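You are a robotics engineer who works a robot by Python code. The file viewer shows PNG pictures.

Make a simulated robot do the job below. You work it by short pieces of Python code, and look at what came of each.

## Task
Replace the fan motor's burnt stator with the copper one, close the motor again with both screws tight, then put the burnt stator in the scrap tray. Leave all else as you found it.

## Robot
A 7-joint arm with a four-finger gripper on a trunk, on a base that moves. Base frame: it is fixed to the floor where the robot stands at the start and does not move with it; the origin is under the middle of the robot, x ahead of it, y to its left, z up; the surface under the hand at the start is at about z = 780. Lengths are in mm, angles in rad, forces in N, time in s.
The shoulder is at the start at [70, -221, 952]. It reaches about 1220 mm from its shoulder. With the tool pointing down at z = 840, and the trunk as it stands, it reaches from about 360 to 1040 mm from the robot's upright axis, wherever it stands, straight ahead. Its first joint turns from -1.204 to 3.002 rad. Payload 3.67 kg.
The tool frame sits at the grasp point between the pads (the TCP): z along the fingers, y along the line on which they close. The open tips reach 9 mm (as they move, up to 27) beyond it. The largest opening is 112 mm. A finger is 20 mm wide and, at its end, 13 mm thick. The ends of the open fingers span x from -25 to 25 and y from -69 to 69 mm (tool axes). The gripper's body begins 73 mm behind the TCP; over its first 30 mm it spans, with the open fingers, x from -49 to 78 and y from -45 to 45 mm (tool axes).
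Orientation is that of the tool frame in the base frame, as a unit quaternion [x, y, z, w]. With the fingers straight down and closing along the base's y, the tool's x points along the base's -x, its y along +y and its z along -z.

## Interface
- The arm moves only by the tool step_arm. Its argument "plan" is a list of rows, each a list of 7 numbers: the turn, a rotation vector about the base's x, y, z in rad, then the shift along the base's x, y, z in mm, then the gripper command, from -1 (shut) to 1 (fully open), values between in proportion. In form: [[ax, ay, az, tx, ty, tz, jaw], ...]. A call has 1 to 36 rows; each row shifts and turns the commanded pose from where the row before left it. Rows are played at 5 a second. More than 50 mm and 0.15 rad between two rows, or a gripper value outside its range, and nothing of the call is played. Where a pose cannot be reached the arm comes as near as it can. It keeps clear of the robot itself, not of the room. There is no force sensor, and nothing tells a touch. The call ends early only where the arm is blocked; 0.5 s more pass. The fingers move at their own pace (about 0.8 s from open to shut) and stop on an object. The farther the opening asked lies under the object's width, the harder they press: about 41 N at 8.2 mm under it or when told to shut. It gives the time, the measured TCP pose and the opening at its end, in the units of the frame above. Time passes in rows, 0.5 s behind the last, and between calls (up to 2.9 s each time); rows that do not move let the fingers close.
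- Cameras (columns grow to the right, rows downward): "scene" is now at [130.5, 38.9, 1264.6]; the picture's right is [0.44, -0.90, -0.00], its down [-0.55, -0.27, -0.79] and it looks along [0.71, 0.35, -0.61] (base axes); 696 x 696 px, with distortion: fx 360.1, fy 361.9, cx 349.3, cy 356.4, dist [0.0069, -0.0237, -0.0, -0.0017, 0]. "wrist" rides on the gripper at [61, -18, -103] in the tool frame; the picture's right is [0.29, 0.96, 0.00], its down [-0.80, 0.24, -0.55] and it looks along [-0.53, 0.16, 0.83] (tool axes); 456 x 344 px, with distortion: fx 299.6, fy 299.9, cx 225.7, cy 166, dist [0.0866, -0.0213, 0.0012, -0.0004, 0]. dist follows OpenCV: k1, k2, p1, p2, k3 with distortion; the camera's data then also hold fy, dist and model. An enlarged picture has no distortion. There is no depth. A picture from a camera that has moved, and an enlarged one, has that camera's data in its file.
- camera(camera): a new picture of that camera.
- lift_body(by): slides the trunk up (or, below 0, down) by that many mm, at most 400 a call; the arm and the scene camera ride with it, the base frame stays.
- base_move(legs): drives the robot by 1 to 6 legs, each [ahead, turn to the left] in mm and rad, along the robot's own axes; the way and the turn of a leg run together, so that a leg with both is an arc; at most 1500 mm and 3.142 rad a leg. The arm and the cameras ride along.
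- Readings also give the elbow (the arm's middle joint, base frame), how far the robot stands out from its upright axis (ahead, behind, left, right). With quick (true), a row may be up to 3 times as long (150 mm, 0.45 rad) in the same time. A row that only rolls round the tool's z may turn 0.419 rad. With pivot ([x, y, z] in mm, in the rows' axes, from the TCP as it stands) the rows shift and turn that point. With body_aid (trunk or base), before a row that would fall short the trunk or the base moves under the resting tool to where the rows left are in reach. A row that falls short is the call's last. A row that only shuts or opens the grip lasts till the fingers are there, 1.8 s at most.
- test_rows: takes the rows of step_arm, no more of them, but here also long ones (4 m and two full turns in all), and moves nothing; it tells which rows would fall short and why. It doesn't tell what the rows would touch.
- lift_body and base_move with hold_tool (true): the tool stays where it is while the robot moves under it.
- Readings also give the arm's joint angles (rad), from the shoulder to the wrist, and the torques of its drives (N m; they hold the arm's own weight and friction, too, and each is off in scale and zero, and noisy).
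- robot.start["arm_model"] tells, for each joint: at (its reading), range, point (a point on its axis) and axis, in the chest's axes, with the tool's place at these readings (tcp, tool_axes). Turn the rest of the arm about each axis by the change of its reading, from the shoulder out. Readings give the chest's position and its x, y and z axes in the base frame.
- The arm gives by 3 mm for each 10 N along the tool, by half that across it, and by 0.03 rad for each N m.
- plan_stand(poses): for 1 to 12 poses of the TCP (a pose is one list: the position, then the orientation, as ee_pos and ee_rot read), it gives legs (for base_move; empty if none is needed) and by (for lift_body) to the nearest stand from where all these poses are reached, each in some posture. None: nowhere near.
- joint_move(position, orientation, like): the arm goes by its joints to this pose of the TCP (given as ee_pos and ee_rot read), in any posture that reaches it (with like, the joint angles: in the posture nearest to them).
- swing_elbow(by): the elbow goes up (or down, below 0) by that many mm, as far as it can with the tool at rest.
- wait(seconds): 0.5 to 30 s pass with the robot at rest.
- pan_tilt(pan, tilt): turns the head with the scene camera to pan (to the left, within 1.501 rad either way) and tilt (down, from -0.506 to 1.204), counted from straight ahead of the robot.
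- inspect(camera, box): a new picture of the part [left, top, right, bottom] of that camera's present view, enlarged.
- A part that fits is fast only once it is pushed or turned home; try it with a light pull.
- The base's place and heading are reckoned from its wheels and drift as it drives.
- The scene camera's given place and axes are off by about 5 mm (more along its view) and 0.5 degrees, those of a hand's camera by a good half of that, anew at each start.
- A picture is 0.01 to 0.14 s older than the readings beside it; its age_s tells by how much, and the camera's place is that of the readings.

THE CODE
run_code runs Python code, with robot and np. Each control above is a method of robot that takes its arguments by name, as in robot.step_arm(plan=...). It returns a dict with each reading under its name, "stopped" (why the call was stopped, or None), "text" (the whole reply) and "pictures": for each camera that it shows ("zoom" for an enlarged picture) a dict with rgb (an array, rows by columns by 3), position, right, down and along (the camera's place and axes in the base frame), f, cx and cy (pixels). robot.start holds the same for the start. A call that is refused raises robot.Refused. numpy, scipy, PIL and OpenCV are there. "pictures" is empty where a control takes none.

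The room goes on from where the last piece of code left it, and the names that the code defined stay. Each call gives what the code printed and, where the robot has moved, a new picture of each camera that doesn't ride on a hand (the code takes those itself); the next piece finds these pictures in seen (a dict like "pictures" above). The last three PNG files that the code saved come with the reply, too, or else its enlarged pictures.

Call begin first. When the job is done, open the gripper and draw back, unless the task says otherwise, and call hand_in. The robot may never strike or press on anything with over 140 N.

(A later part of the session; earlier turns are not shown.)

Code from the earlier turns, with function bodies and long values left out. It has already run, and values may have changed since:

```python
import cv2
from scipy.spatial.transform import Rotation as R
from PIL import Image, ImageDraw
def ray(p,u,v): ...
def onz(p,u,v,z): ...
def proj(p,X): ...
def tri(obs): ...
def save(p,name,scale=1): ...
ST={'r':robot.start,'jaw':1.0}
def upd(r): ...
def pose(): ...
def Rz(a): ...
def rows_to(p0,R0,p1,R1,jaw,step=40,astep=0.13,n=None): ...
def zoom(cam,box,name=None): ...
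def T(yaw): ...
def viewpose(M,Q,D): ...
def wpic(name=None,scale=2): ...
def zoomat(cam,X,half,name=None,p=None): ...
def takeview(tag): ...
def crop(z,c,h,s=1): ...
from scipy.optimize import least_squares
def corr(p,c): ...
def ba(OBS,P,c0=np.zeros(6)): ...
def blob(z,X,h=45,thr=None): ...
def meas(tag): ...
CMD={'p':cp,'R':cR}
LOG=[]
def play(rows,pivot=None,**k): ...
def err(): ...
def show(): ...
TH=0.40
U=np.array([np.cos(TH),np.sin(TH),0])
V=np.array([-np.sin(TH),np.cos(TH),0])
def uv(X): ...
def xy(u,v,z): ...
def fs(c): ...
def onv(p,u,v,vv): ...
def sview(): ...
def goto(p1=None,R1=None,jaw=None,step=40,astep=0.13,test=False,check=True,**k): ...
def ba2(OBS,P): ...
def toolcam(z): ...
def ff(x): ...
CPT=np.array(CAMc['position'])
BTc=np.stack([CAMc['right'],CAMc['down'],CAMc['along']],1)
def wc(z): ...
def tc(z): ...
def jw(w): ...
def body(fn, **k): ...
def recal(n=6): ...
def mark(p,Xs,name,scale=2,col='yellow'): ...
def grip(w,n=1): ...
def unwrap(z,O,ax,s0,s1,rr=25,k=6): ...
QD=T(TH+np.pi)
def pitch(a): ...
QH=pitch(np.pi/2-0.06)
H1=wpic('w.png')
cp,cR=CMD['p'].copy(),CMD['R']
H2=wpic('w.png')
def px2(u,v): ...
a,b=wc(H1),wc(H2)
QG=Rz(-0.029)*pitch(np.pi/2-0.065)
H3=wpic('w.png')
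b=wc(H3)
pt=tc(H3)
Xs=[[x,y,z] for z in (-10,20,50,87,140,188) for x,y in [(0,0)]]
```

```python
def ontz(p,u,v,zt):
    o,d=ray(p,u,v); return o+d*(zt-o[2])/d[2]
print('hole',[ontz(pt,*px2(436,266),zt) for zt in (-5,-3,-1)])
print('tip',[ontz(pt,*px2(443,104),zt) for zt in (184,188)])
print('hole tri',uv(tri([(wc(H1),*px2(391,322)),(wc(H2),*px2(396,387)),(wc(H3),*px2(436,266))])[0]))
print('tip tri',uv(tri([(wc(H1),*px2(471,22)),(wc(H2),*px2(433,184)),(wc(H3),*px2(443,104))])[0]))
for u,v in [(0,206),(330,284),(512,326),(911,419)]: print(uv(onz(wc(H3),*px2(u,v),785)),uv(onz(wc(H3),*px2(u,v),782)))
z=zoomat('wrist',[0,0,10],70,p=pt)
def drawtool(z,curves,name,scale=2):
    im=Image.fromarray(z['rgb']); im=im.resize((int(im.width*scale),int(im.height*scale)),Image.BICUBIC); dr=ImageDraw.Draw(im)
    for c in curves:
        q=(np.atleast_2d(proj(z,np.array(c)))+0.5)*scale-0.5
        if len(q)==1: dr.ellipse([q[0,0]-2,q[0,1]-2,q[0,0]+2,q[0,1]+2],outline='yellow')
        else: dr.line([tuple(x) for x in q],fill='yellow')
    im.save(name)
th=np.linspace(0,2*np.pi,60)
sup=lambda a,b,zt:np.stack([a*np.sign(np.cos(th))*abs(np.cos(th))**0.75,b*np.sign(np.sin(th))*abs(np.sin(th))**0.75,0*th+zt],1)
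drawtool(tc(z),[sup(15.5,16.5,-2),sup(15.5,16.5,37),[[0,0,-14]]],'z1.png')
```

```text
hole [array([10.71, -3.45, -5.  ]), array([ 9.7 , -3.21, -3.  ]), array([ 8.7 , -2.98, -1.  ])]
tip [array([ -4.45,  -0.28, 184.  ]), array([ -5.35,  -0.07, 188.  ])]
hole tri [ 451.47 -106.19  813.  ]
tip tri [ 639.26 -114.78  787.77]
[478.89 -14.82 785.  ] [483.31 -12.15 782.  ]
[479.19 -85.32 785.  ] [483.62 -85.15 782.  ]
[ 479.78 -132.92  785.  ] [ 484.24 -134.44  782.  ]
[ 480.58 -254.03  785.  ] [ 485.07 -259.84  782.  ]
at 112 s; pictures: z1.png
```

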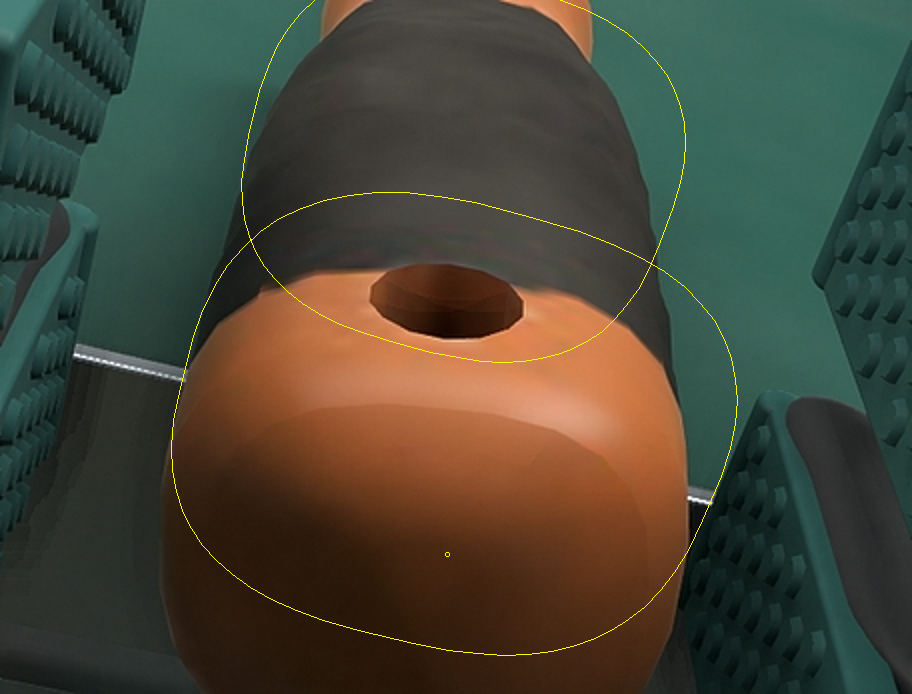

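```python
QG=Rz(-0.029)*pitch(np.pi/2-0.064)
goto(xy(452.5,-109.4,798.0),QG,step=5); show()
z=zoomat('wrist',[0,0,20],110,p=pt); drawtool(tc(z),[sup(15.5,16.5,-2),sup(15.5,16.5,37),[[0,0,-14]],[[0,0,187]]],'z1.png')
```

```text
t 112.2 cmd [459.38  75.45 798.  ] err [0.32 0.95 0.3 ] mrad [ 3. -4.  0.] w 50.0 
  q [2.07, -0.208, 0.171, 2.292, -2.833, -1.751, 0.021] tau [39.18, 3.67, 0.06, 1.24, -0.04, -1.8, -0.06] elbow [326.1, 21.8, 1288.3] chest z 1074.9
at 112 s; pictures: scene, z1.png
```

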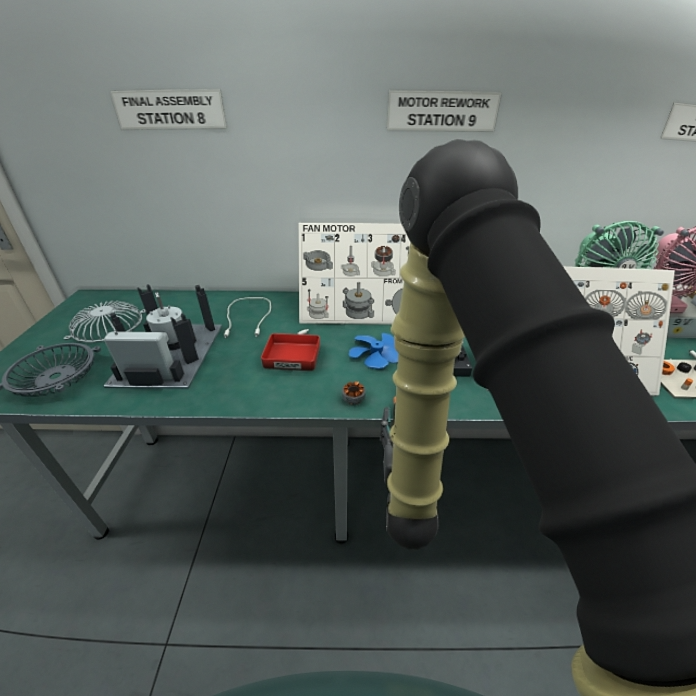

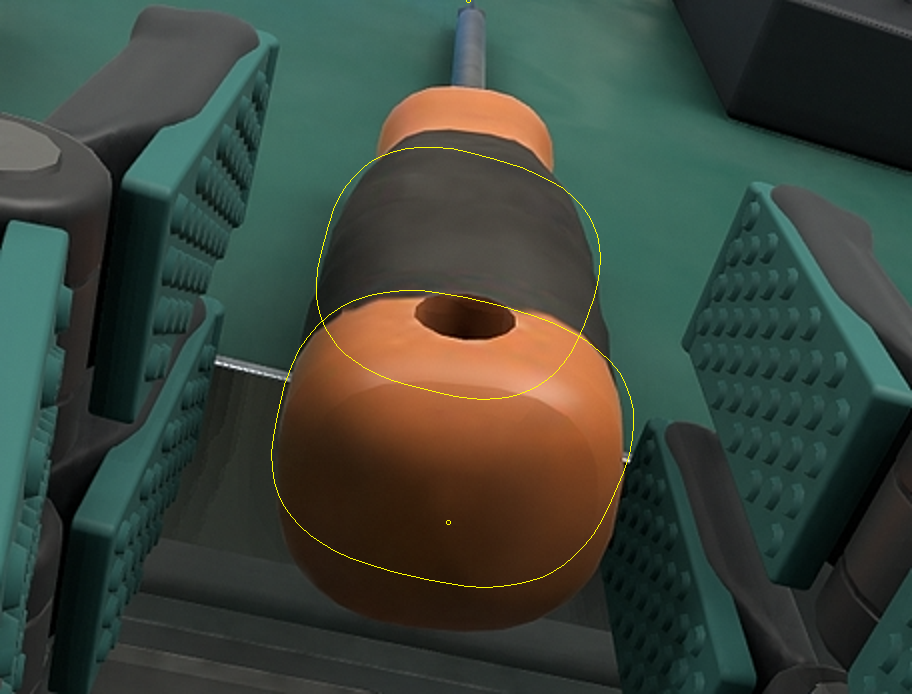

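```python
goto(xy(452.5,-109.4,797.3),QG,step=5)
print(grip(40),grip(30),grip(0)); show(); GRASP2=(CMD['p'].copy(),CMD['R'])
z=zoomat('wrist',[0,0,50],110,p=pt); drawtool(tc(z),[sup(15.5,16.5,-2),sup(15.5,16.5,37),[[0,0,-14]],[[0,0,187]]],'z1.png')
goto(CMD['p']+[0,0,15],step=5); show()
z=zoomat('wrist',[0,0,50],110,p=pt); drawtool(tc(z),[sup(15.5,16.5,-2),sup(15.5,16.5,37),[[0,0,-14]],[[0,0,187]]],'z2.png')
```

```text
40.2 32.1 31.6
t 114.8 cmd [459.38  75.45 797.3 ] err [-0.58  1.55 -0.6 ] mrad [ 4. -4. -1.] w 31.6 
  q [2.068, -0.208, 0.171, 2.29, -2.833, -1.749, 0.023] tau [39.52, 3.3, 0.23, 1.07, 0.14, -1.8, -0.1] elbow [324.8, 25.3, 1284.0] chest z 1074.9
t 115.9 cmd [459.38  75.45 812.3 ] err [ 0.42  0.55 -1.1 ] mrad [ 4. -4. -1.] w 31.6 
  q [2.103, -0.208, 0.176, 2.309, -2.829, -1.733, 0.021] tau [39.42, 3.5, -0.43, 1.27, -0.02, -2.09, -0.03] elbow [319.2, 20.4, 1298.0] chest z 1074.8
at 116 s; pictures: scene, z1.png, z2.png
```

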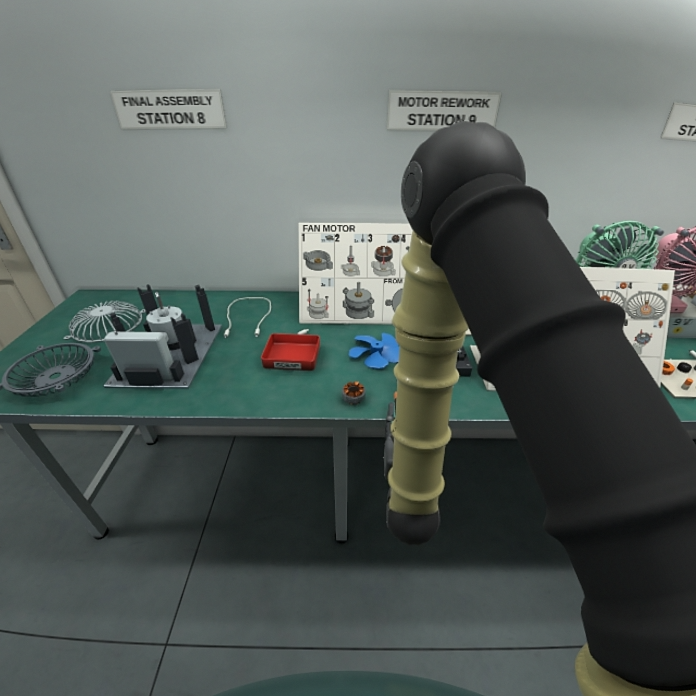

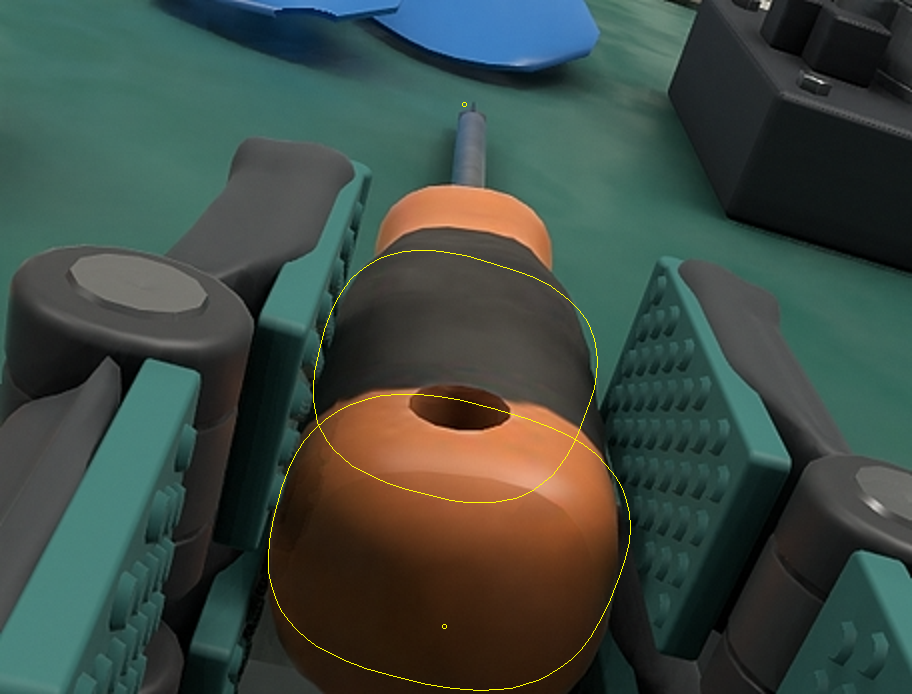

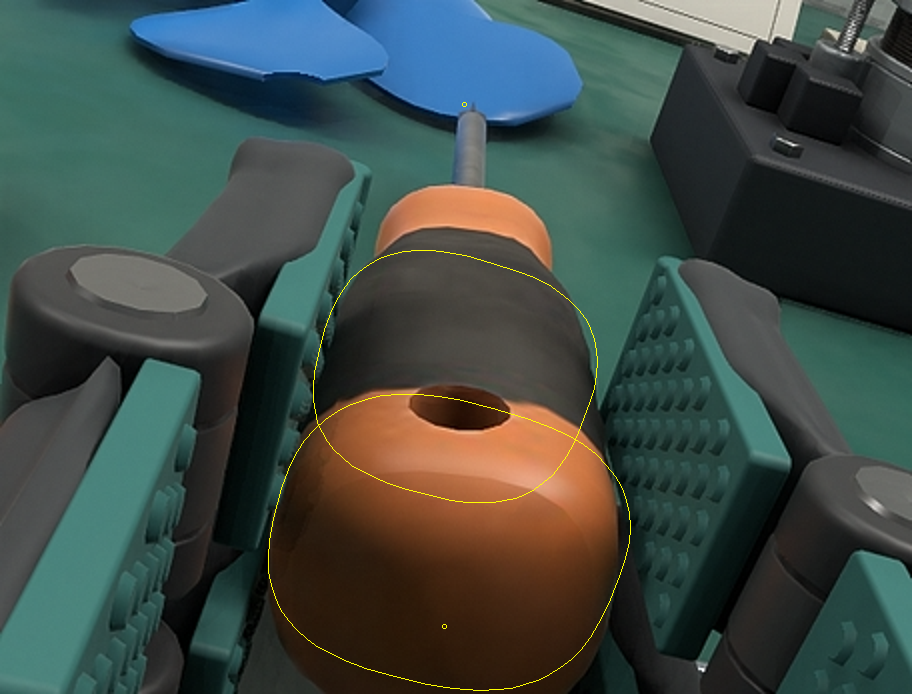

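```python
def path(ways,test=False,step=30,astep=0.1,jaw=None):
    p0,R0=CMD['p'],CMD['R']; rows=[]; trow=[]
    if jaw is None: jaw=ST['jaw']
    for p1,R1 in ways:
        rows+=rows_to(p0,R0,p1,R1,jaw,step,astep); trow+=rows_to(p0,R0,p1,R1,jaw,100,0.3); p0,R0=np.array(p1,float),R1
    t=robot.test_rows(plan=(rows if len(rows)<=36 else trow))['text']
    if test: return t
    if not t.startswith('every row is in reach'): raise RuntimeError('not in reach: '+t)
    return play(rows)
w=[(xy(470,-110,870),pitch(1.45)),(xy(490,-110,950),pitch(1.0)),(xy(490,-110,1040),pitch(0.5)),(xy(470,-110,1090),QD)]
print(path(w,test=True)); path(w); show()
z=zoomat('wrist',[0,0,50],110,p=pt); drawtool(tc(z),[sup(15.5,16.5,-2),sup(15.5,16.5,37),[[0,0,-14]],[[0,0,187]]],'z2.png')
```

```text
would fall short: row 5, 6 (row 5: the arm would meet the robot's body; short by 12.0 mm and 0.07 rad; another posture of the arm reaches the last pose; with body_aid the robot looks for a place from which the rows are in reach)
Traceback (most recent call last):
  File "code40", line 12, in <module>
    print(path(w,test=True)); path(w); show()
                              ~~~~^^^
  File "code40", line 9, in path
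    if not t.startswith('every row is in reach'): raise RuntimeError('not in reach: '+t)
                                                  ^^^^^^^^^^^^^^^^^^^^^^^^^^^^^^^^^^^^^^
RuntimeError: not in reach: would fall short: row 5, 6 (row 5: the arm would meet the robot's body; short by 12.0 mm and 0.07 rad; another posture of the arm reaches the last pose; with body_aid the robot looks for a place from which the rows are in reach)
at 116 s; pictures: scene
```

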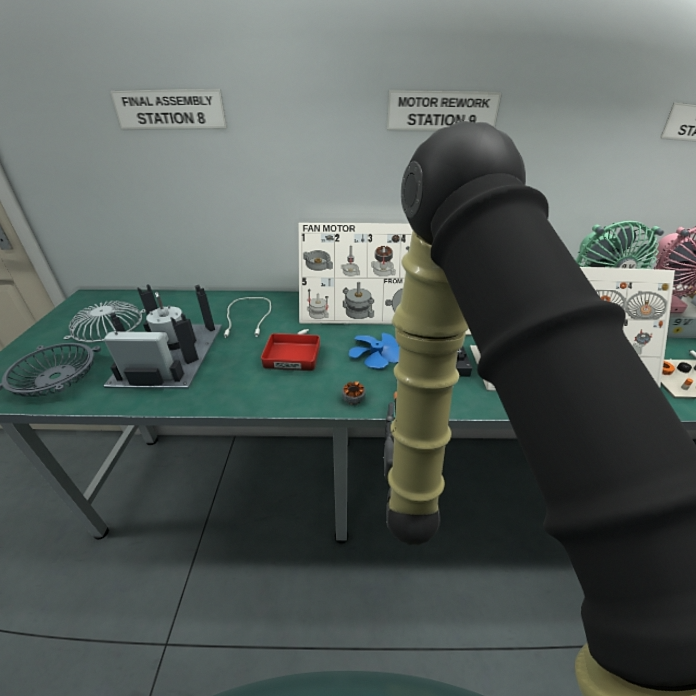

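```python
path([(xy(470,-110,870),pitch(1.45))]); show()
def elbow(by):
    r=upd(robot.swing_elbow(by=by)); show(); return r
elbow(-150)
w=[(xy(490,-110,950),pitch(1.0)),(xy(490,-110,1040),pitch(0.5)),(xy(470,-110,1090),QD)]
print(path(w,test=True))
```

```text
t 116.9 cmd [475.73  81.71 870.  ] err [-2.33 -0.61 -0.6 ] mrad [-5. -5.  1.] w 31.6 
  q [2.279, -0.209, 0.173, 2.358, -2.864, -1.545, 0.023] tau [38.47, 4.86, -0.52, -1.9, 0.07, -2.07, 0.01] elbow [274.9, 3.6, 1376.2] chest z 1073.7
t 117.3 cmd [475.73  81.71 870.  ] err [-3.63 -0.01 -0.7 ] mrad [-2. -4.  1.] w 31.6 
  q [2.279, -0.209, 0.175, 2.356, -2.862, -1.545, 0.023] tau [37.32, 5.26, -1.55, -1.52, -0.01, -2.04, -0.04] elbow [276.1, 2.4, 1375.9] chest z 1073.7
would fall short: row 2 (row 2: the arm would meet the robot's body; short by 12.0 mm and 0.07 rad; another posture of the arm reaches the last pose; with body_aid the robot looks for a place from which the rows are in reach)
at 117 s; pictures: scene
```

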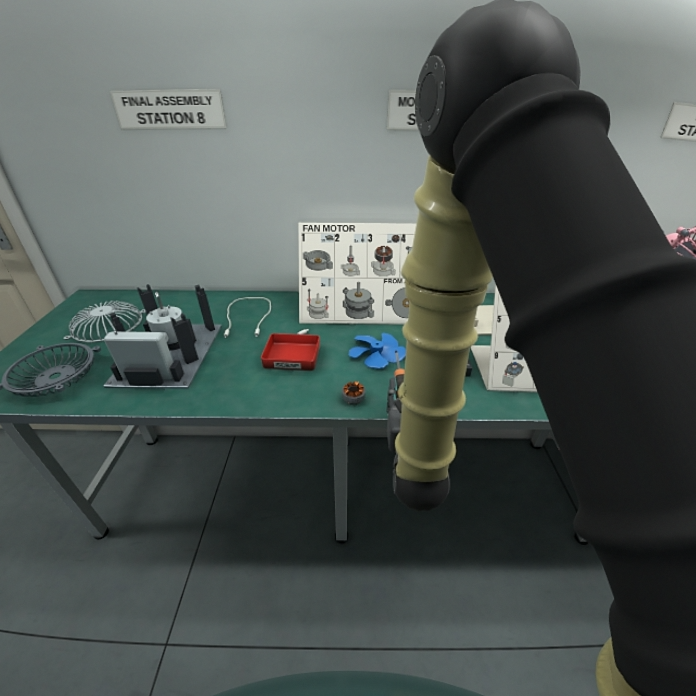

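```python
AM=robot.start['arm_model']; Q0=np.array(AM['at']); LIM=np.array(AM['range'])
def fk(q,r=None):
    r=r or ST['r']; Rm=np.eye(3); t=np.zeros(3); pts=[]; axs_=[]
    for i in range(7):
        a=np.array(AM['axis'][i]); a/=np.linalg.norm(a); c=np.array(AM['point'][i])
        pts.append(Rm@c+t); axs_.append(Rm@a)
        Ri=R.from_rotvec(a*(q[i]-Q0[i])).as_matrix(); t=Rm@(c-Ri@c)+t; Rm=Rm@Ri
    C=np.array(r['chest axes']).T; c0=np.array(r['chest position'])
    tcp=Rm@np.array(AM['tcp'])+t; Rt=Rm@np.array(AM['tool_axes']).T
    return C@tcp+c0,R.from_matrix(C@Rt),np.array([C@p+c0 for p in pts]),np.array([C@a for a in axs_])
p_,R_,pts,_=fk(ST['r']['joint angles']); print(p_-pose()[0],(R_*pose()[1].inv()).as_rotvec(),np.array([uv(x) for x in pts]))
def ik(p,Q,q0,w=0.02,r=None):
    f=lambda q:np.r_[(fk(q,r)[0]-p)/100,(fk(q,r)[1]*Q.inv()).as_rotvec(),w*(q-q0)]
    s=least_squares(f,np.clip(q0,LIM[:,0]+.02,LIM[:,1]-.02),bounds=(LIM[:,0]+.01,LIM[:,1]-.01)); return s.x,np.linalg.norm(s.fun[:6])
for w in [[(xy(520,-200,900),pitch(1.3)),(xy(520,-220,970),pitch(0.9)),(xy(500,-200,1060),pitch(0.45)),(xy(470,-150,1090),QD)],
          [(xy(520,-30,900),pitch(1.3)),(xy(520,0,970),pitch(0.9)),(xy(500,0,1060),pitch(0.45)),(xy(470,-50,1090),QD)],
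          [(xy(540,-110,900),Rz(0.4)*pitch(1.3)),(xy(540,-110,970),Rz(0.5)*pitch(0.9)),(xy(500,-110,1060),Rz(0.3)*pitch(0.45)),(xy(470,-110,1090),QD)]]:
    print(path(w,test=True))
```

```text
[ 0.8  -0.49 -0.3 ] [-0. -0. -0.] [[-152.35 -138.98 1073.72]
 [-151.56 -224.28 1073.69]
 [ -35.9  -190.83 1172.95]
 [ 256.16 -106.43 1376.3 ]
 [ 277.13 -100.47 1219.91]
 [ 247.22 -109.24  895.02]
 [ 301.85 -109.28  888.58]]
would fall short: row 1, 2, 3, 4, 5, 6, 7, 8, 9, 10, 11, 12, 13, 14 (row 1: the arm would meet the robot's body; short by 14.0 mm and 0.017 rad; another posture of the arm reaches the last pose; with body_aid the robot looks for a place from which the rows are in reach)
would fall short: row 11 (row 11: the arm would meet the robot's body; short by 5.0 mm and 0.017 rad; another posture of the arm reaches the last pose; with body_aid the robot looks for a place from which the rows are in reach)
would fall short: row 1, 2, 3, 4, 5, 6, 7, 8, 9, 10 (row 1: joint 5 at its end (1 is at the shoulder); short by 13.0 mm and 0.07 rad; another posture of the arm reaches the last pose; with body_aid the robot looks for a place from which the rows are in reach)
at 117 s; pictures: scene
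```

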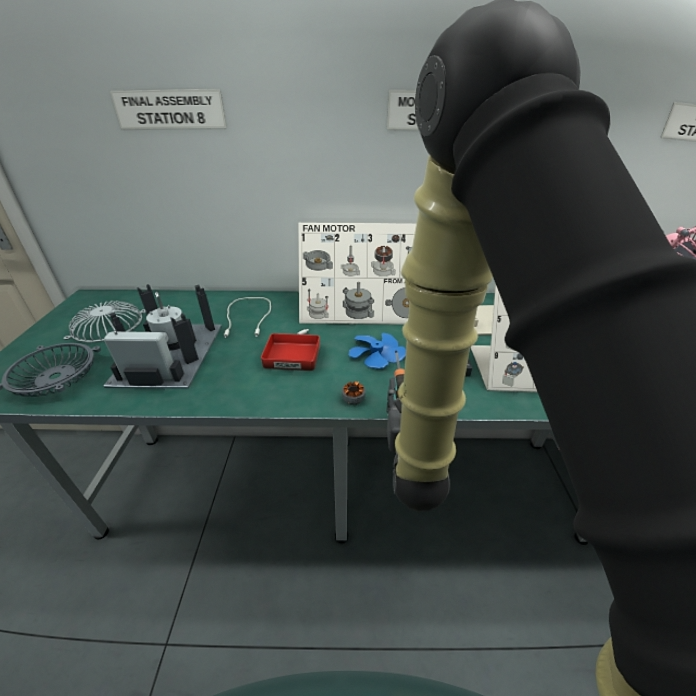

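```python
def jac(q):
    p,Q,pts,ax=fk(q); return np.vstack([np.cross(ax,p-pts).T/100,ax.T])
def selfmotion(q,sgn,n=12,ds=0.15):
    p,Q=fk(q)[:2]; out=[]; prev=None; q=np.array(q,float)
    for i in range(n):
        nv=np.linalg.svd(jac(q))[2][-1]
        if prev is None: nv*=sgn*np.sign(nv[1])
        elif nv@prev<0: nv=-nv
        prev=nv; q=q+ds*nv
        for k in range(3):
            p2,Q2=fk(q)[:2]; q=q+np.linalg.pinv(jac(q))@np.r_[(p-p2)/100,(Q*Q2.inv()).as_rotvec()]
        out.append(q.copy()); print(q,uv(fk(q)[2][3]).round(0))
    return out
sm=selfmotion(ST['r']['joint angles'],1); print(); sm2=selfmotion(ST['r']['joint angles'],-1,3)
```

```text
[ 2.26 -0.12  0.22  2.36 -2.89 -1.57 -0.08] [ 268. -152. 1374.]
[ 2.24 -0.02  0.27  2.36 -2.93 -1.59 -0.17] [ 278. -198. 1367.]
[ 2.21  0.07  0.32  2.36 -2.96 -1.61 -0.27] [ 286. -243. 1356.]
[ 2.18  0.15  0.37  2.36 -3.   -1.63 -0.37] [ 292. -286. 1340.]
[ 2.14  0.24  0.42  2.36 -3.04 -1.64 -0.47] [ 295. -328. 1321.]
[ 2.1   0.32  0.48  2.36 -3.08 -1.65 -0.56] [ 296. -367. 1299.]
[ 2.06  0.4   0.54  2.36 -3.11 -1.65 -0.66] [ 296. -403. 1273.]
[ 2.    0.47  0.61  2.36 -3.15 -1.66 -0.75] [ 293. -436. 1245.]
[ 1.95  0.54  0.68  2.36 -3.19 -1.65 -0.84] [ 288. -466. 1216.]
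[ 1.88  0.6   0.75  2.36 -3.22 -1.65 -0.93] [ 282. -492. 1185.]
[ 1.81  0.65  0.83  2.36 -3.26 -1.64 -1.01] [ 274. -515. 1153.]
[ 1.74  0.7   0.92  2.36 -3.29 -1.63 -1.09] [ 265. -533. 1122.]

[ 2.29 -0.3   0.13  2.36 -2.83 -1.52  0.12] [ 242.  -61. 1374.]
[ 2.3  -0.4   0.08  2.36 -2.81 -1.48  0.22] [ 226.  -16. 1367.]
[ 2.31 -0.49  0.04  2.36 -2.78 -1.45  0.32] [ 208.   27. 1355.]
at 117 s; pictures: none, as the robot has not moved
```

```python
path([(xy(510,-40,910),pitch(1.3)),(xy(510,-10,980),pitch(0.9))]); show()
sm=selfmotion(ST['r']['joint angles'],1,6)
```

```text
t 119.5 cmd [473.64 189.39 980.  ] err [ 1.76 -1.39  0.9 ] mrad [-0.  1. -2.] w 31.6 
  q [2.679, -0.131, 0.394, 2.162, -2.32, -0.515, -0.532] tau [32.76, 8.47, 0.55, -10.87, -0.45, -1.38, -0.05] elbow [151.9, -87.1, 1520.0] chest z 1075.4
[ 2.65 -0.07  0.44  2.16 -2.27 -0.57 -0.63] [ 122. -172. 1516.]
[ 2.62  0.    0.48  2.16 -2.23 -0.64 -0.72] [ 138. -206. 1509.]
[ 2.58  0.08  0.54  2.16 -2.21 -0.71 -0.81] [ 154. -241. 1497.]
[ 2.53  0.15  0.59  2.16 -2.19 -0.78 -0.89] [ 171. -276. 1482.]
[ 2.48  0.22  0.66  2.16 -2.18 -0.86 -0.96] [ 188. -310. 1462.]
[ 2.42  0.28  0.72  2.16 -2.18 -0.93 -1.03] [ 204. -342. 1438.]
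at 120 s; pictures: scene
```

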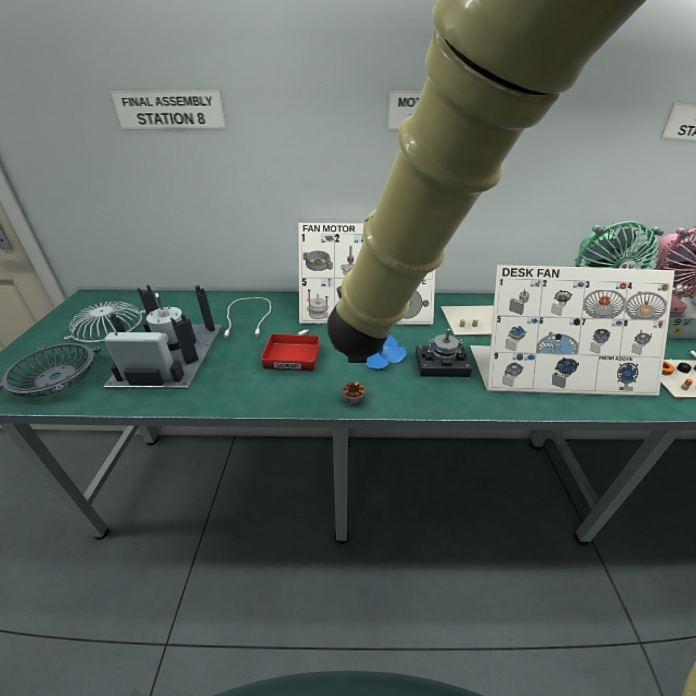

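```python
elbow(-60)
w=[(xy(500,-20,1060),pitch(0.45)),(xy(470,-50,1090),QD)]
t=path(w,test=True); print(t)
if t.startswith('every'):
    path(w); show()
    z=zoomat('wrist',[0,0,50],110,p=pt); drawtool(tc(z),[sup(15.5,16.5,-2),sup(15.5,16.5,37),[[0,0,-14]],[[0,0,187]]],'z2.png')
```

```text
t 121.0 cmd [473.64 189.39 980.  ] err [ 1.76 -1.19  0.4 ] mrad [-0.  1. -2.] w 31.6 
  q [2.489, 0.204, 0.646, 2.161, -2.176, -0.843, -0.949] tau [38.19, -0.31, 10.02, -8.82, -0.95, -0.88, 0.03] elbow [289.3, -209.5, 1468.1] chest z 1074.7
every row is in reach
t 124.0 cmd [ 452.37  136.97 1090.  ] err [-0.67 -0.27 -1.1 ] mrad [-2. -2.  7.] w 31.6 
  q [2.468, 0.415, 0.852, 1.782, -0.799, -1.246, -2.211] tau [39.19, -3.63, 13.38, -11.99, -0.02, 0.16, -0.05] elbow [317.1, -307.7, 1442.3] chest z 1075.0
at 124 s; pictures: scene, z2.png
```

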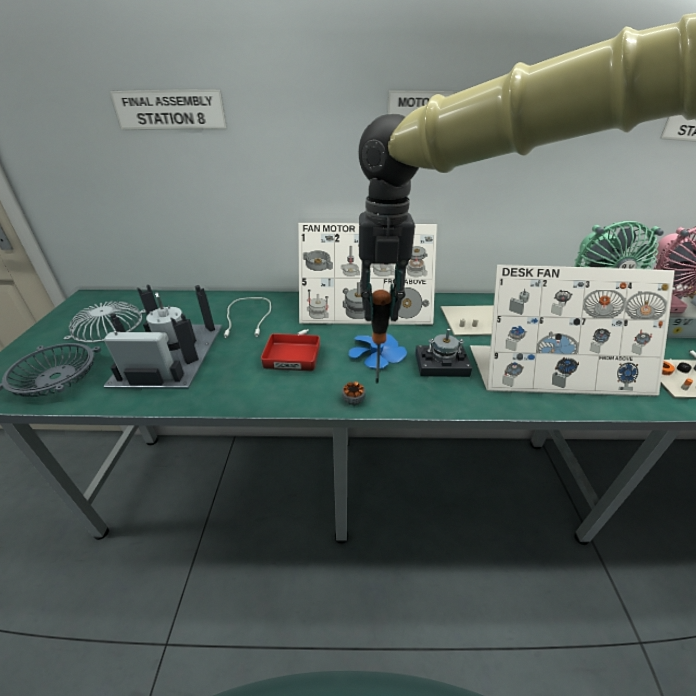

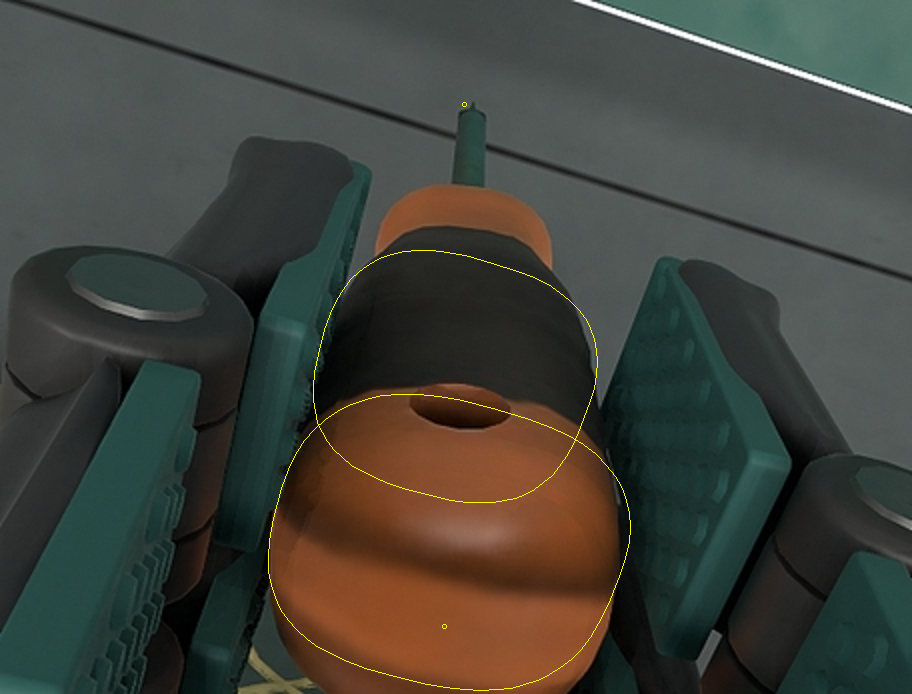

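```python
goto(xy(320,-80,1110),T(TH+1.2)); show()
r=body(robot.base_move,legs=[[310,0]]); LOG.clear()
upd(robot.pan_tilt(pan=-0.35,tilt=0.70)); show(); print(uv(CMD['p']))
```

```text
t 127.4 cmd [ 325.89   50.93 1110.  ] err [-0.69 -1.53 -2.9 ] mrad [-10.   1.   2.] w 31.6 
  q [2.96, 0.194, 0.449, 2.117, -0.311, -0.974, -0.588] tau [23.78, -0.24, 4.72, -14.3, 0.03, -0.04, -0.11] elbow [99.5, -293.3, 1575.9] chest z 1075.5
[76.1, 30.4, 0.401] [77.0, 27.3, 1075.7]
t 130.7 cmd [ 608.4  162.1 1107.8] err [-0.4 -0.1 -0.2] mrad [-1.  1.  3.] w 31.6 
  q [2.96, 0.201, 0.45, 2.121, -0.311, -0.967, -0.592] tau [23.49, -0.99, 4.42, -14.22, -0.01, 0.09, -0.12] elbow [374.3, -179.0, 1573.9] chest z 1075.7
[ 623.5   -87.62 1107.8 ]
at 131 s; pictures: scene
```

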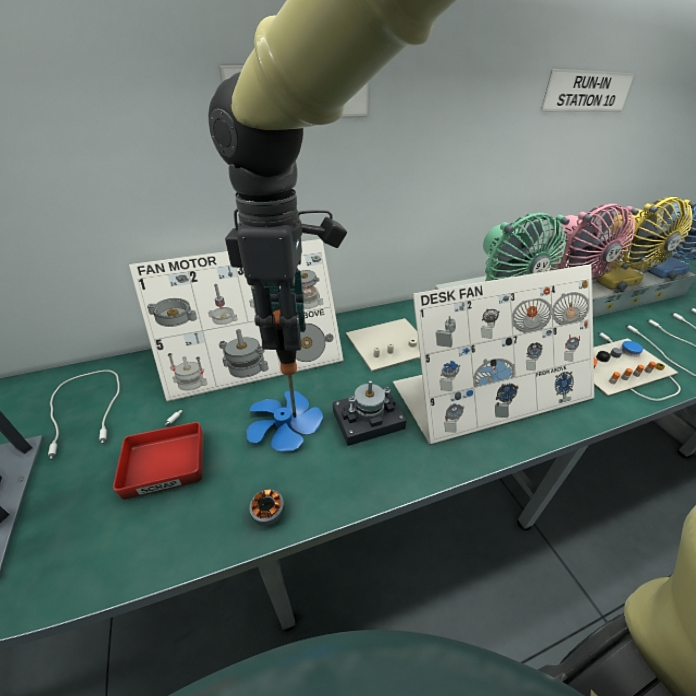

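```python
goto(xy(660,-180,1110),T(0.4)); show()
goto(xy(684.5,-203.9,1095),T(-0.4)); show()
goto(xy(684.5,-203.9,1090),T(0.4)); show()
recal()
pt=tc(wpic())
ZA=zoomat('wrist',[0,0,200],57,'z1.png',p=pt); save(ZA,'z1.png',2)
ZB=zoomat('scene',xy(684.5,-225,870),45,'z2.png')
save(wpic(),'w.png',2)
```

```text
t 133.3 cmd [ 678.     91.23 1110.  ] err [ 1.2   0.57 -0.  ] mrad [ 0. -2.  3.] w 31.6 
  q [2.962, 0.274, 0.293, 2.079, -0.377, -0.993, 0.463] tau [25.46, -6.59, 6.08, -14.31, 0.0, 0.09, -0.14] elbow [391.6, -219.6, 1561.8] chest z 1075.7
t 135.1 cmd [ 709.87   78.75 1095.  ] err [-0.37  0.35 -1.2 ] mrad [ 2. -2. -1.] w 31.6 
  q [2.951, 0.094, 0.113, 2.046, -0.143, -0.92, 0.979] tau [26.91, -2.94, 1.87, -14.49, 0.02, 0.21, -0.12] elbow [368.8, -138.2, 1575.7] chest z 1075.9
t 137.0 cmd [ 709.87   78.75 1090.  ] err [ 0.33  0.25 -0.5 ] mrad [ 0. -2.  5.] w 31.6 
  q [2.906, 0.297, 0.265, 2.047, -0.419, -0.976, 0.442] tau [26.78, -7.88, 5.75, -14.4, 0.08, 0.11, -0.06] elbow [423.0, -220.6, 1554.6] chest z 1075.4
recal [ 0.39  0.39 -0.57] [ 0.79 -2.09  2.18] 3
at 137 s; pictures: scene, z1.png, z2.png, w.png
```

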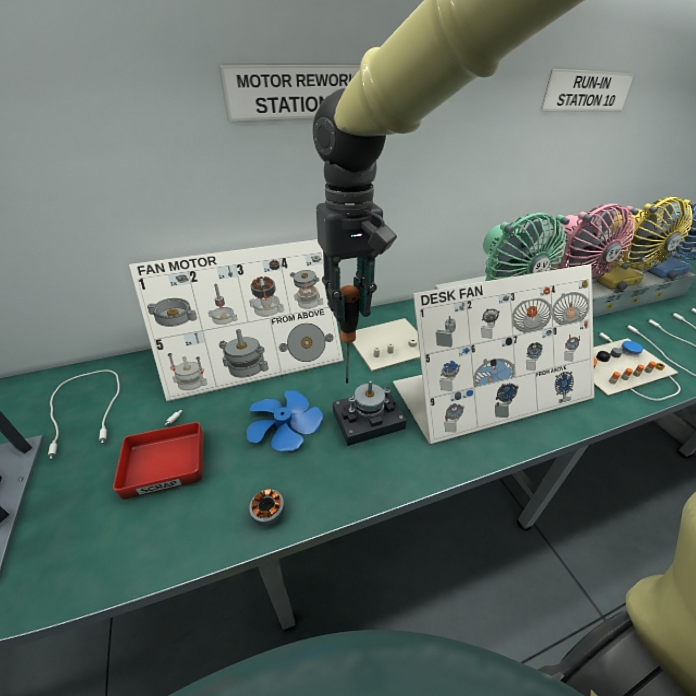

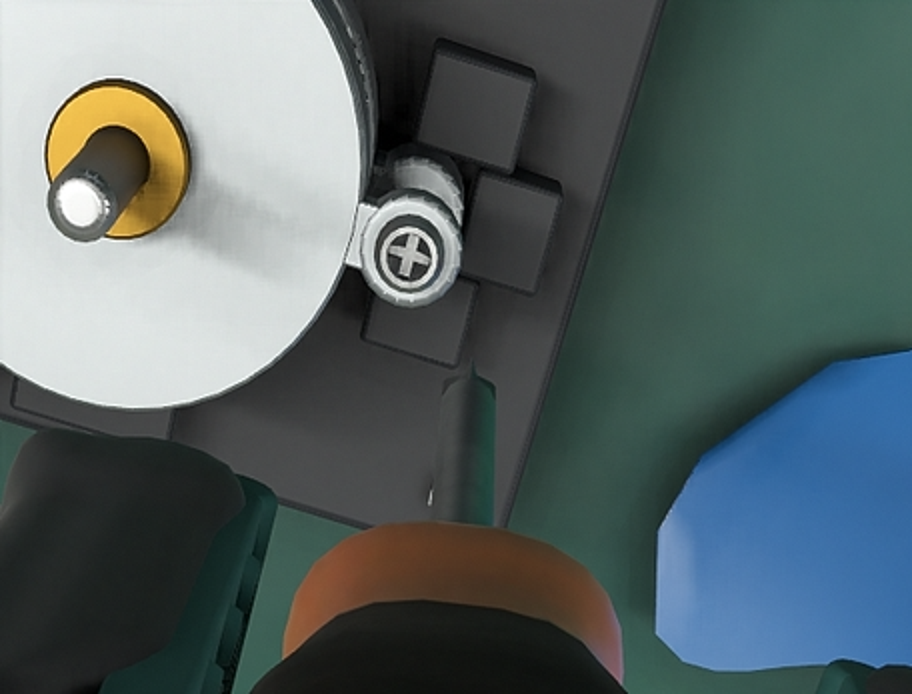

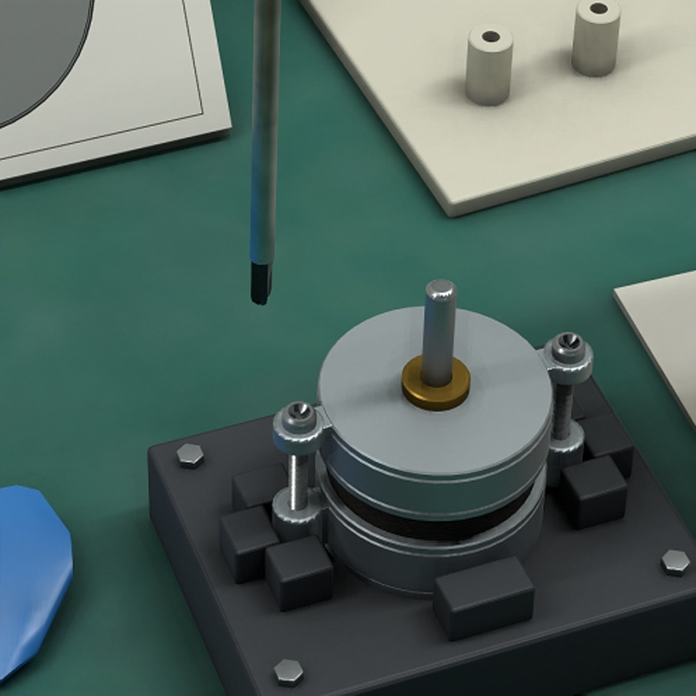

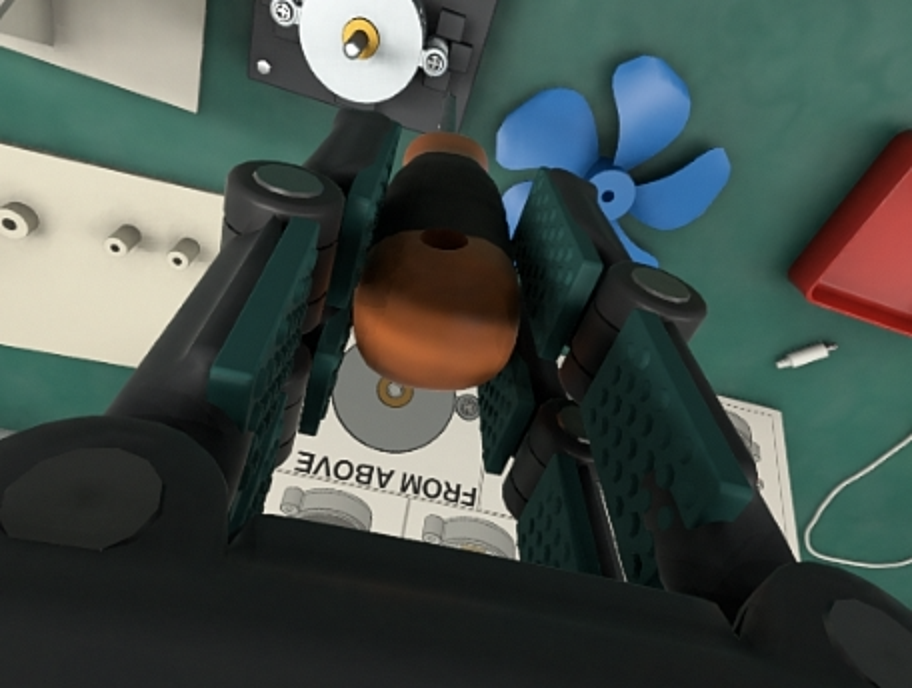

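```python
RV=[]
boxS=None
ps=robot.camera(camera='scene')['pictures']['scene']; u,v=proj(ps,xy(684.5,-215,880)); boxS=[u-29,v-29,u+29,v+29]
for yaw in [-1.17,0.4,1.97,3.54]:
    goto(xy(684.5,-203.9,1090),T(yaw),astep=0.14); upd(robot.wait(seconds=0.5)); show()
    zw=zoomat('wrist',[0,0,205],38,p=pt); zs=zoom('scene',boxS); RV.append(dict(yaw=yaw,zw=zw,zs=zs,p=wpic(),cmd=(CMD['p'].copy(),CMD['R']),r=ST['r']))
ims=[v['zw']['rgb'] for v in RV]; Image.fromarray(np.vstack([np.hstack(ims[:2]),np.hstack(ims[2:])])).save('m.png')
ims=[v['zs']['rgb'] for v in RV]; Image.fromarray(np.vstack([np.hstack(ims[:2]),np.hstack(ims[2:])])).save('m2.png')
```

```text
t 140.4 cmd [ 709.87   78.75 1090.  ] err [0.63 1.35 0.5 ] mrad [5. 4. 5.] w 31.6 
  q [2.953, -0.094, -0.021, 2.046, 0.129, -0.915, 1.485] tau [25.9, 2.44, -3.0, -14.24, 0.11, 0.1, -0.08] elbow [331.4, -52.1, 1579.0] chest z 1075.4
t 143.7 cmd [ 709.87   78.75 1090.  ] err [ 0.83  0.75 -0.4 ] mrad [-0. -0. -1.] w 31.6 
  q [2.904, 0.3, 0.265, 2.049, -0.421, -0.974, 0.45] tau [27.4, -7.91, 5.88, -13.98, 0.06, 0.06, -0.03] elbow [423.7, -225.7, 1552.6] chest z 1076.1
t 147.1 cmd [ 709.87   78.75 1090.  ] err [-0.17 -0.55  1.3 ] mrad [-3. -5.  2.] w 31.6 
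  q [2.745, 0.623, 0.586, 2.049, -0.796, -1.194, -0.77] tau [29.63, -14.17, 12.8, -11.81, 0.1, -0.01, -0.08] elbow [522.5, -335.8, 1464.2] chest z 1076.1
t 150.6 cmd [ 709.87   78.75 1090.  ] err [-0.37  0.15 -0.2 ] mrad [ 2. -2.  2.] w 31.6 
  q [2.543, 0.794, 0.88, 2.051, -0.97, -1.384, -2.176] tau [31.9, -15.92, 15.5, -9.64, 0.03, 0.1, -0.1] elbow [583.9, -383.5, 1381.4] chest z 1074.3
at 151 s; pictures: scene, m.png, m2.png
```

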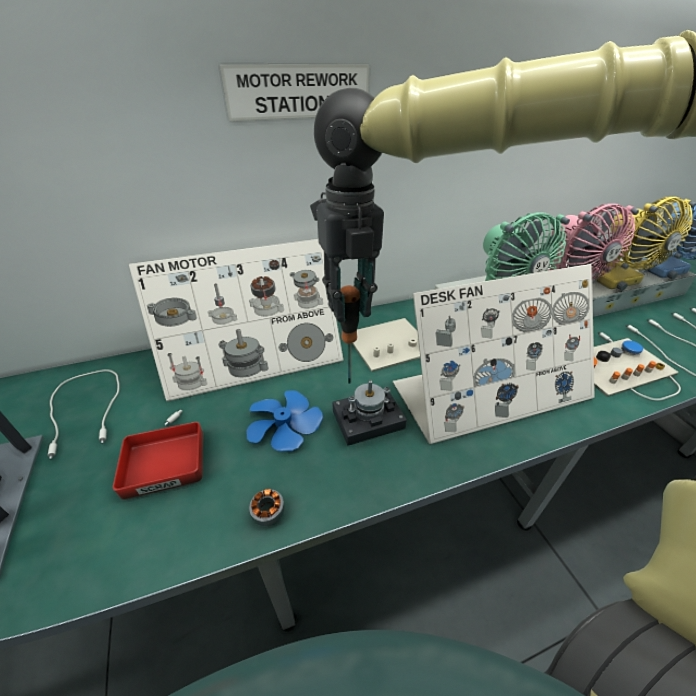

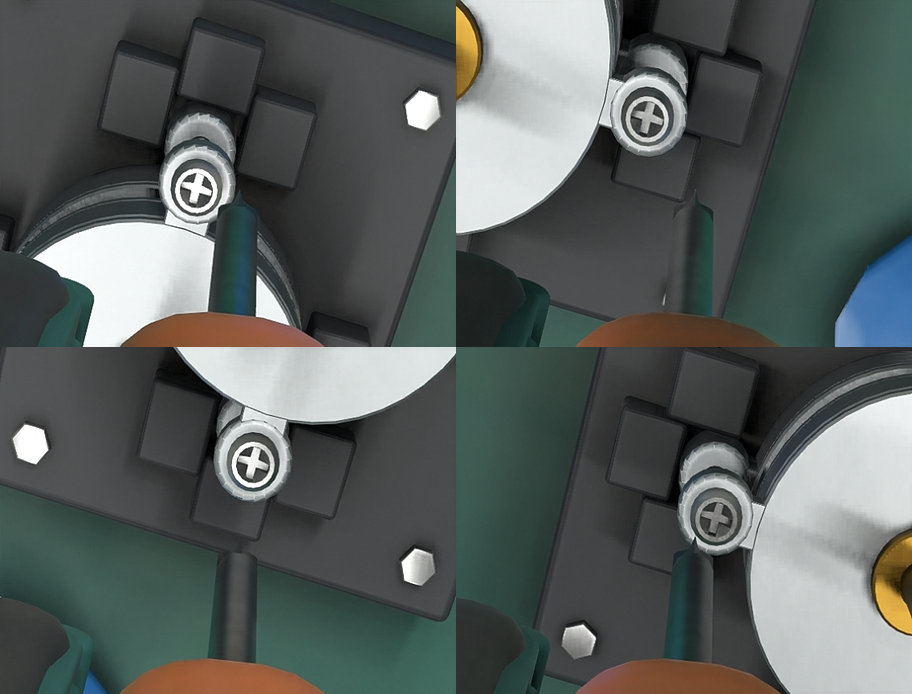

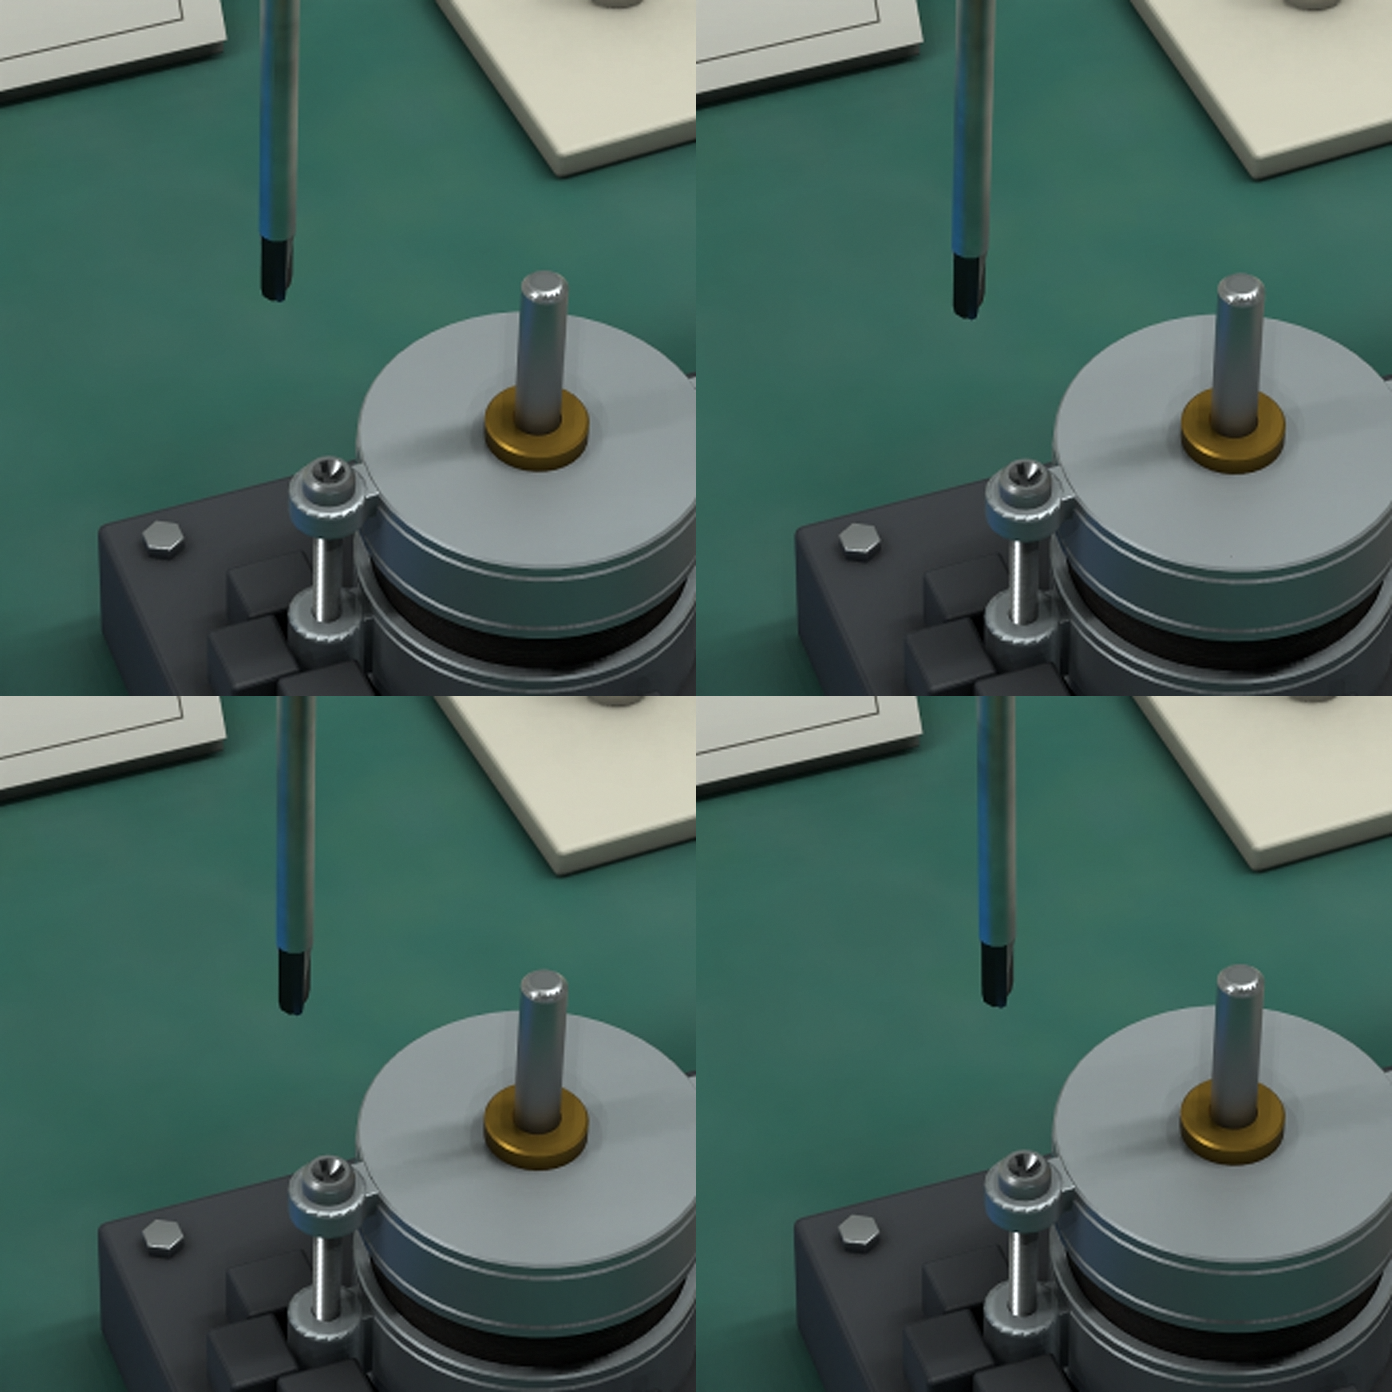

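```python
def wb(z,p=None,Q=None):  # wrist picture in the base frame, from a given (default commanded) tool pose
    if p is None: p,Q=CMD['p'],CMD['R']
    q=dict(z); q['position']=p+Q.apply(CPT); q['right'],q['down'],q['along']=(Q.as_matrix()@BTc).T; return q
sc=[(196,189),(648-456,118),(255,463-347),(716-456,518-347)]
X,res=tri([(wb(v['zw'],*v['cmd']),*s) for v,s in zip(RV,sc)]); print('screw',uv(X),np.array(res))
X2,res=tri([(wc(v['zw']),*s) for v,s in zip(RV,sc)]); print('screw (readings)',uv(X2),np.array(res))
for v,s in zip(RV,sc): print(uv(onz(wb(v['zw'],*v['cmd']),*s,863)))
zt=tc(RV[0]['zw'])
c=ontz(zt,238,207.5,184); l=ontz(zt,219,207,184); r_=ontz(zt,257,208,184); f=ontz(zt,239,187,184)
print(c,l,r_,f, np.degrees(np.arctan2((f-c)[1],(f-c)[0])),np.degrees(np.arctan2((r_-l)[1],(r_-l)[0]))-90)
print('shaft centre at neck',ontz(zt,233,310,135))
# scene: tip relative to the screw head in the four views
tips=np.array([(276,300),(967-696,318),(293,1013-696),(996-696,1005-696)],float); heads=np.array([(329,470),(1025-696,473),(329,1168-696),(1025-696,1164-696)],float)
zs=RV[0]['zs']; h0=onz(zs,*heads[0],863); print('scene head',uv(h0))
for t_,h_ in zip(tips,heads): print(uv(onz(zs,*(t_-h_+heads[0]),902)-h0))
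# top-down rectified view of the recess
def rect(z,C,half=8,k=20):
    a,b=np.meshgrid(np.arange(-half,half,1/k),np.arange(-half,half,1/k))
    X=C+(-b[...,None])*U+(-a[...,None])*V; q=proj(z,X.reshape(-1,3)).reshape(*a.shape,2).astype(np.float32)
    return cv2.remap(z['rgb'],q[...,0],q[...,1],cv2.INTER_CUBIC)
ims=[rect(wb(v['zw'],*v['cmd']),onz(wb(v['zw'],*v['cmd']),*s,863)) for v,s in zip(RV,sc)]
Image.fromarray(np.hstack(ims)).save('m.png')
Image.fromarray(RV[0]['zw']['rgb'][160:260,190:290]).resize((700,700),Image.BICUBIC).point(lambda x:min(255,x*2)).save('m2.png')
```

```text
screw [ 681.74 -210.72  867.29] [1.18 0.45 0.59 1.17]
screw (readings) [ 681.83 -210.86  860.06] [0.31 0.65 0.58 0.57]
[ 681.13 -212.53  863.  ]
[ 682.35 -211.05  863.  ]
[ 681.52 -209.42  863.  ]
[ 681.85 -210.25  863.  ]
[ -0.4   1.9 184. ] [ -1.15  -0.87 184.  ] [  0.36   4.67 184.  ] [  2.46   1.2  184.  ] -13.696102601152871 -15.289244718636098
shaft centre at neck [ -2.36   1.98 135.  ]
scene head [ 674.22 -208.04  863.  ]
[ 3.89  7.95 39.  ]
[ 0.9   9.88 39.  ]
[-0.32  6.53 39.  ]
[ 0.16  5.15 39.  ]
at 151 s; pictures: m.png, m2.png
```

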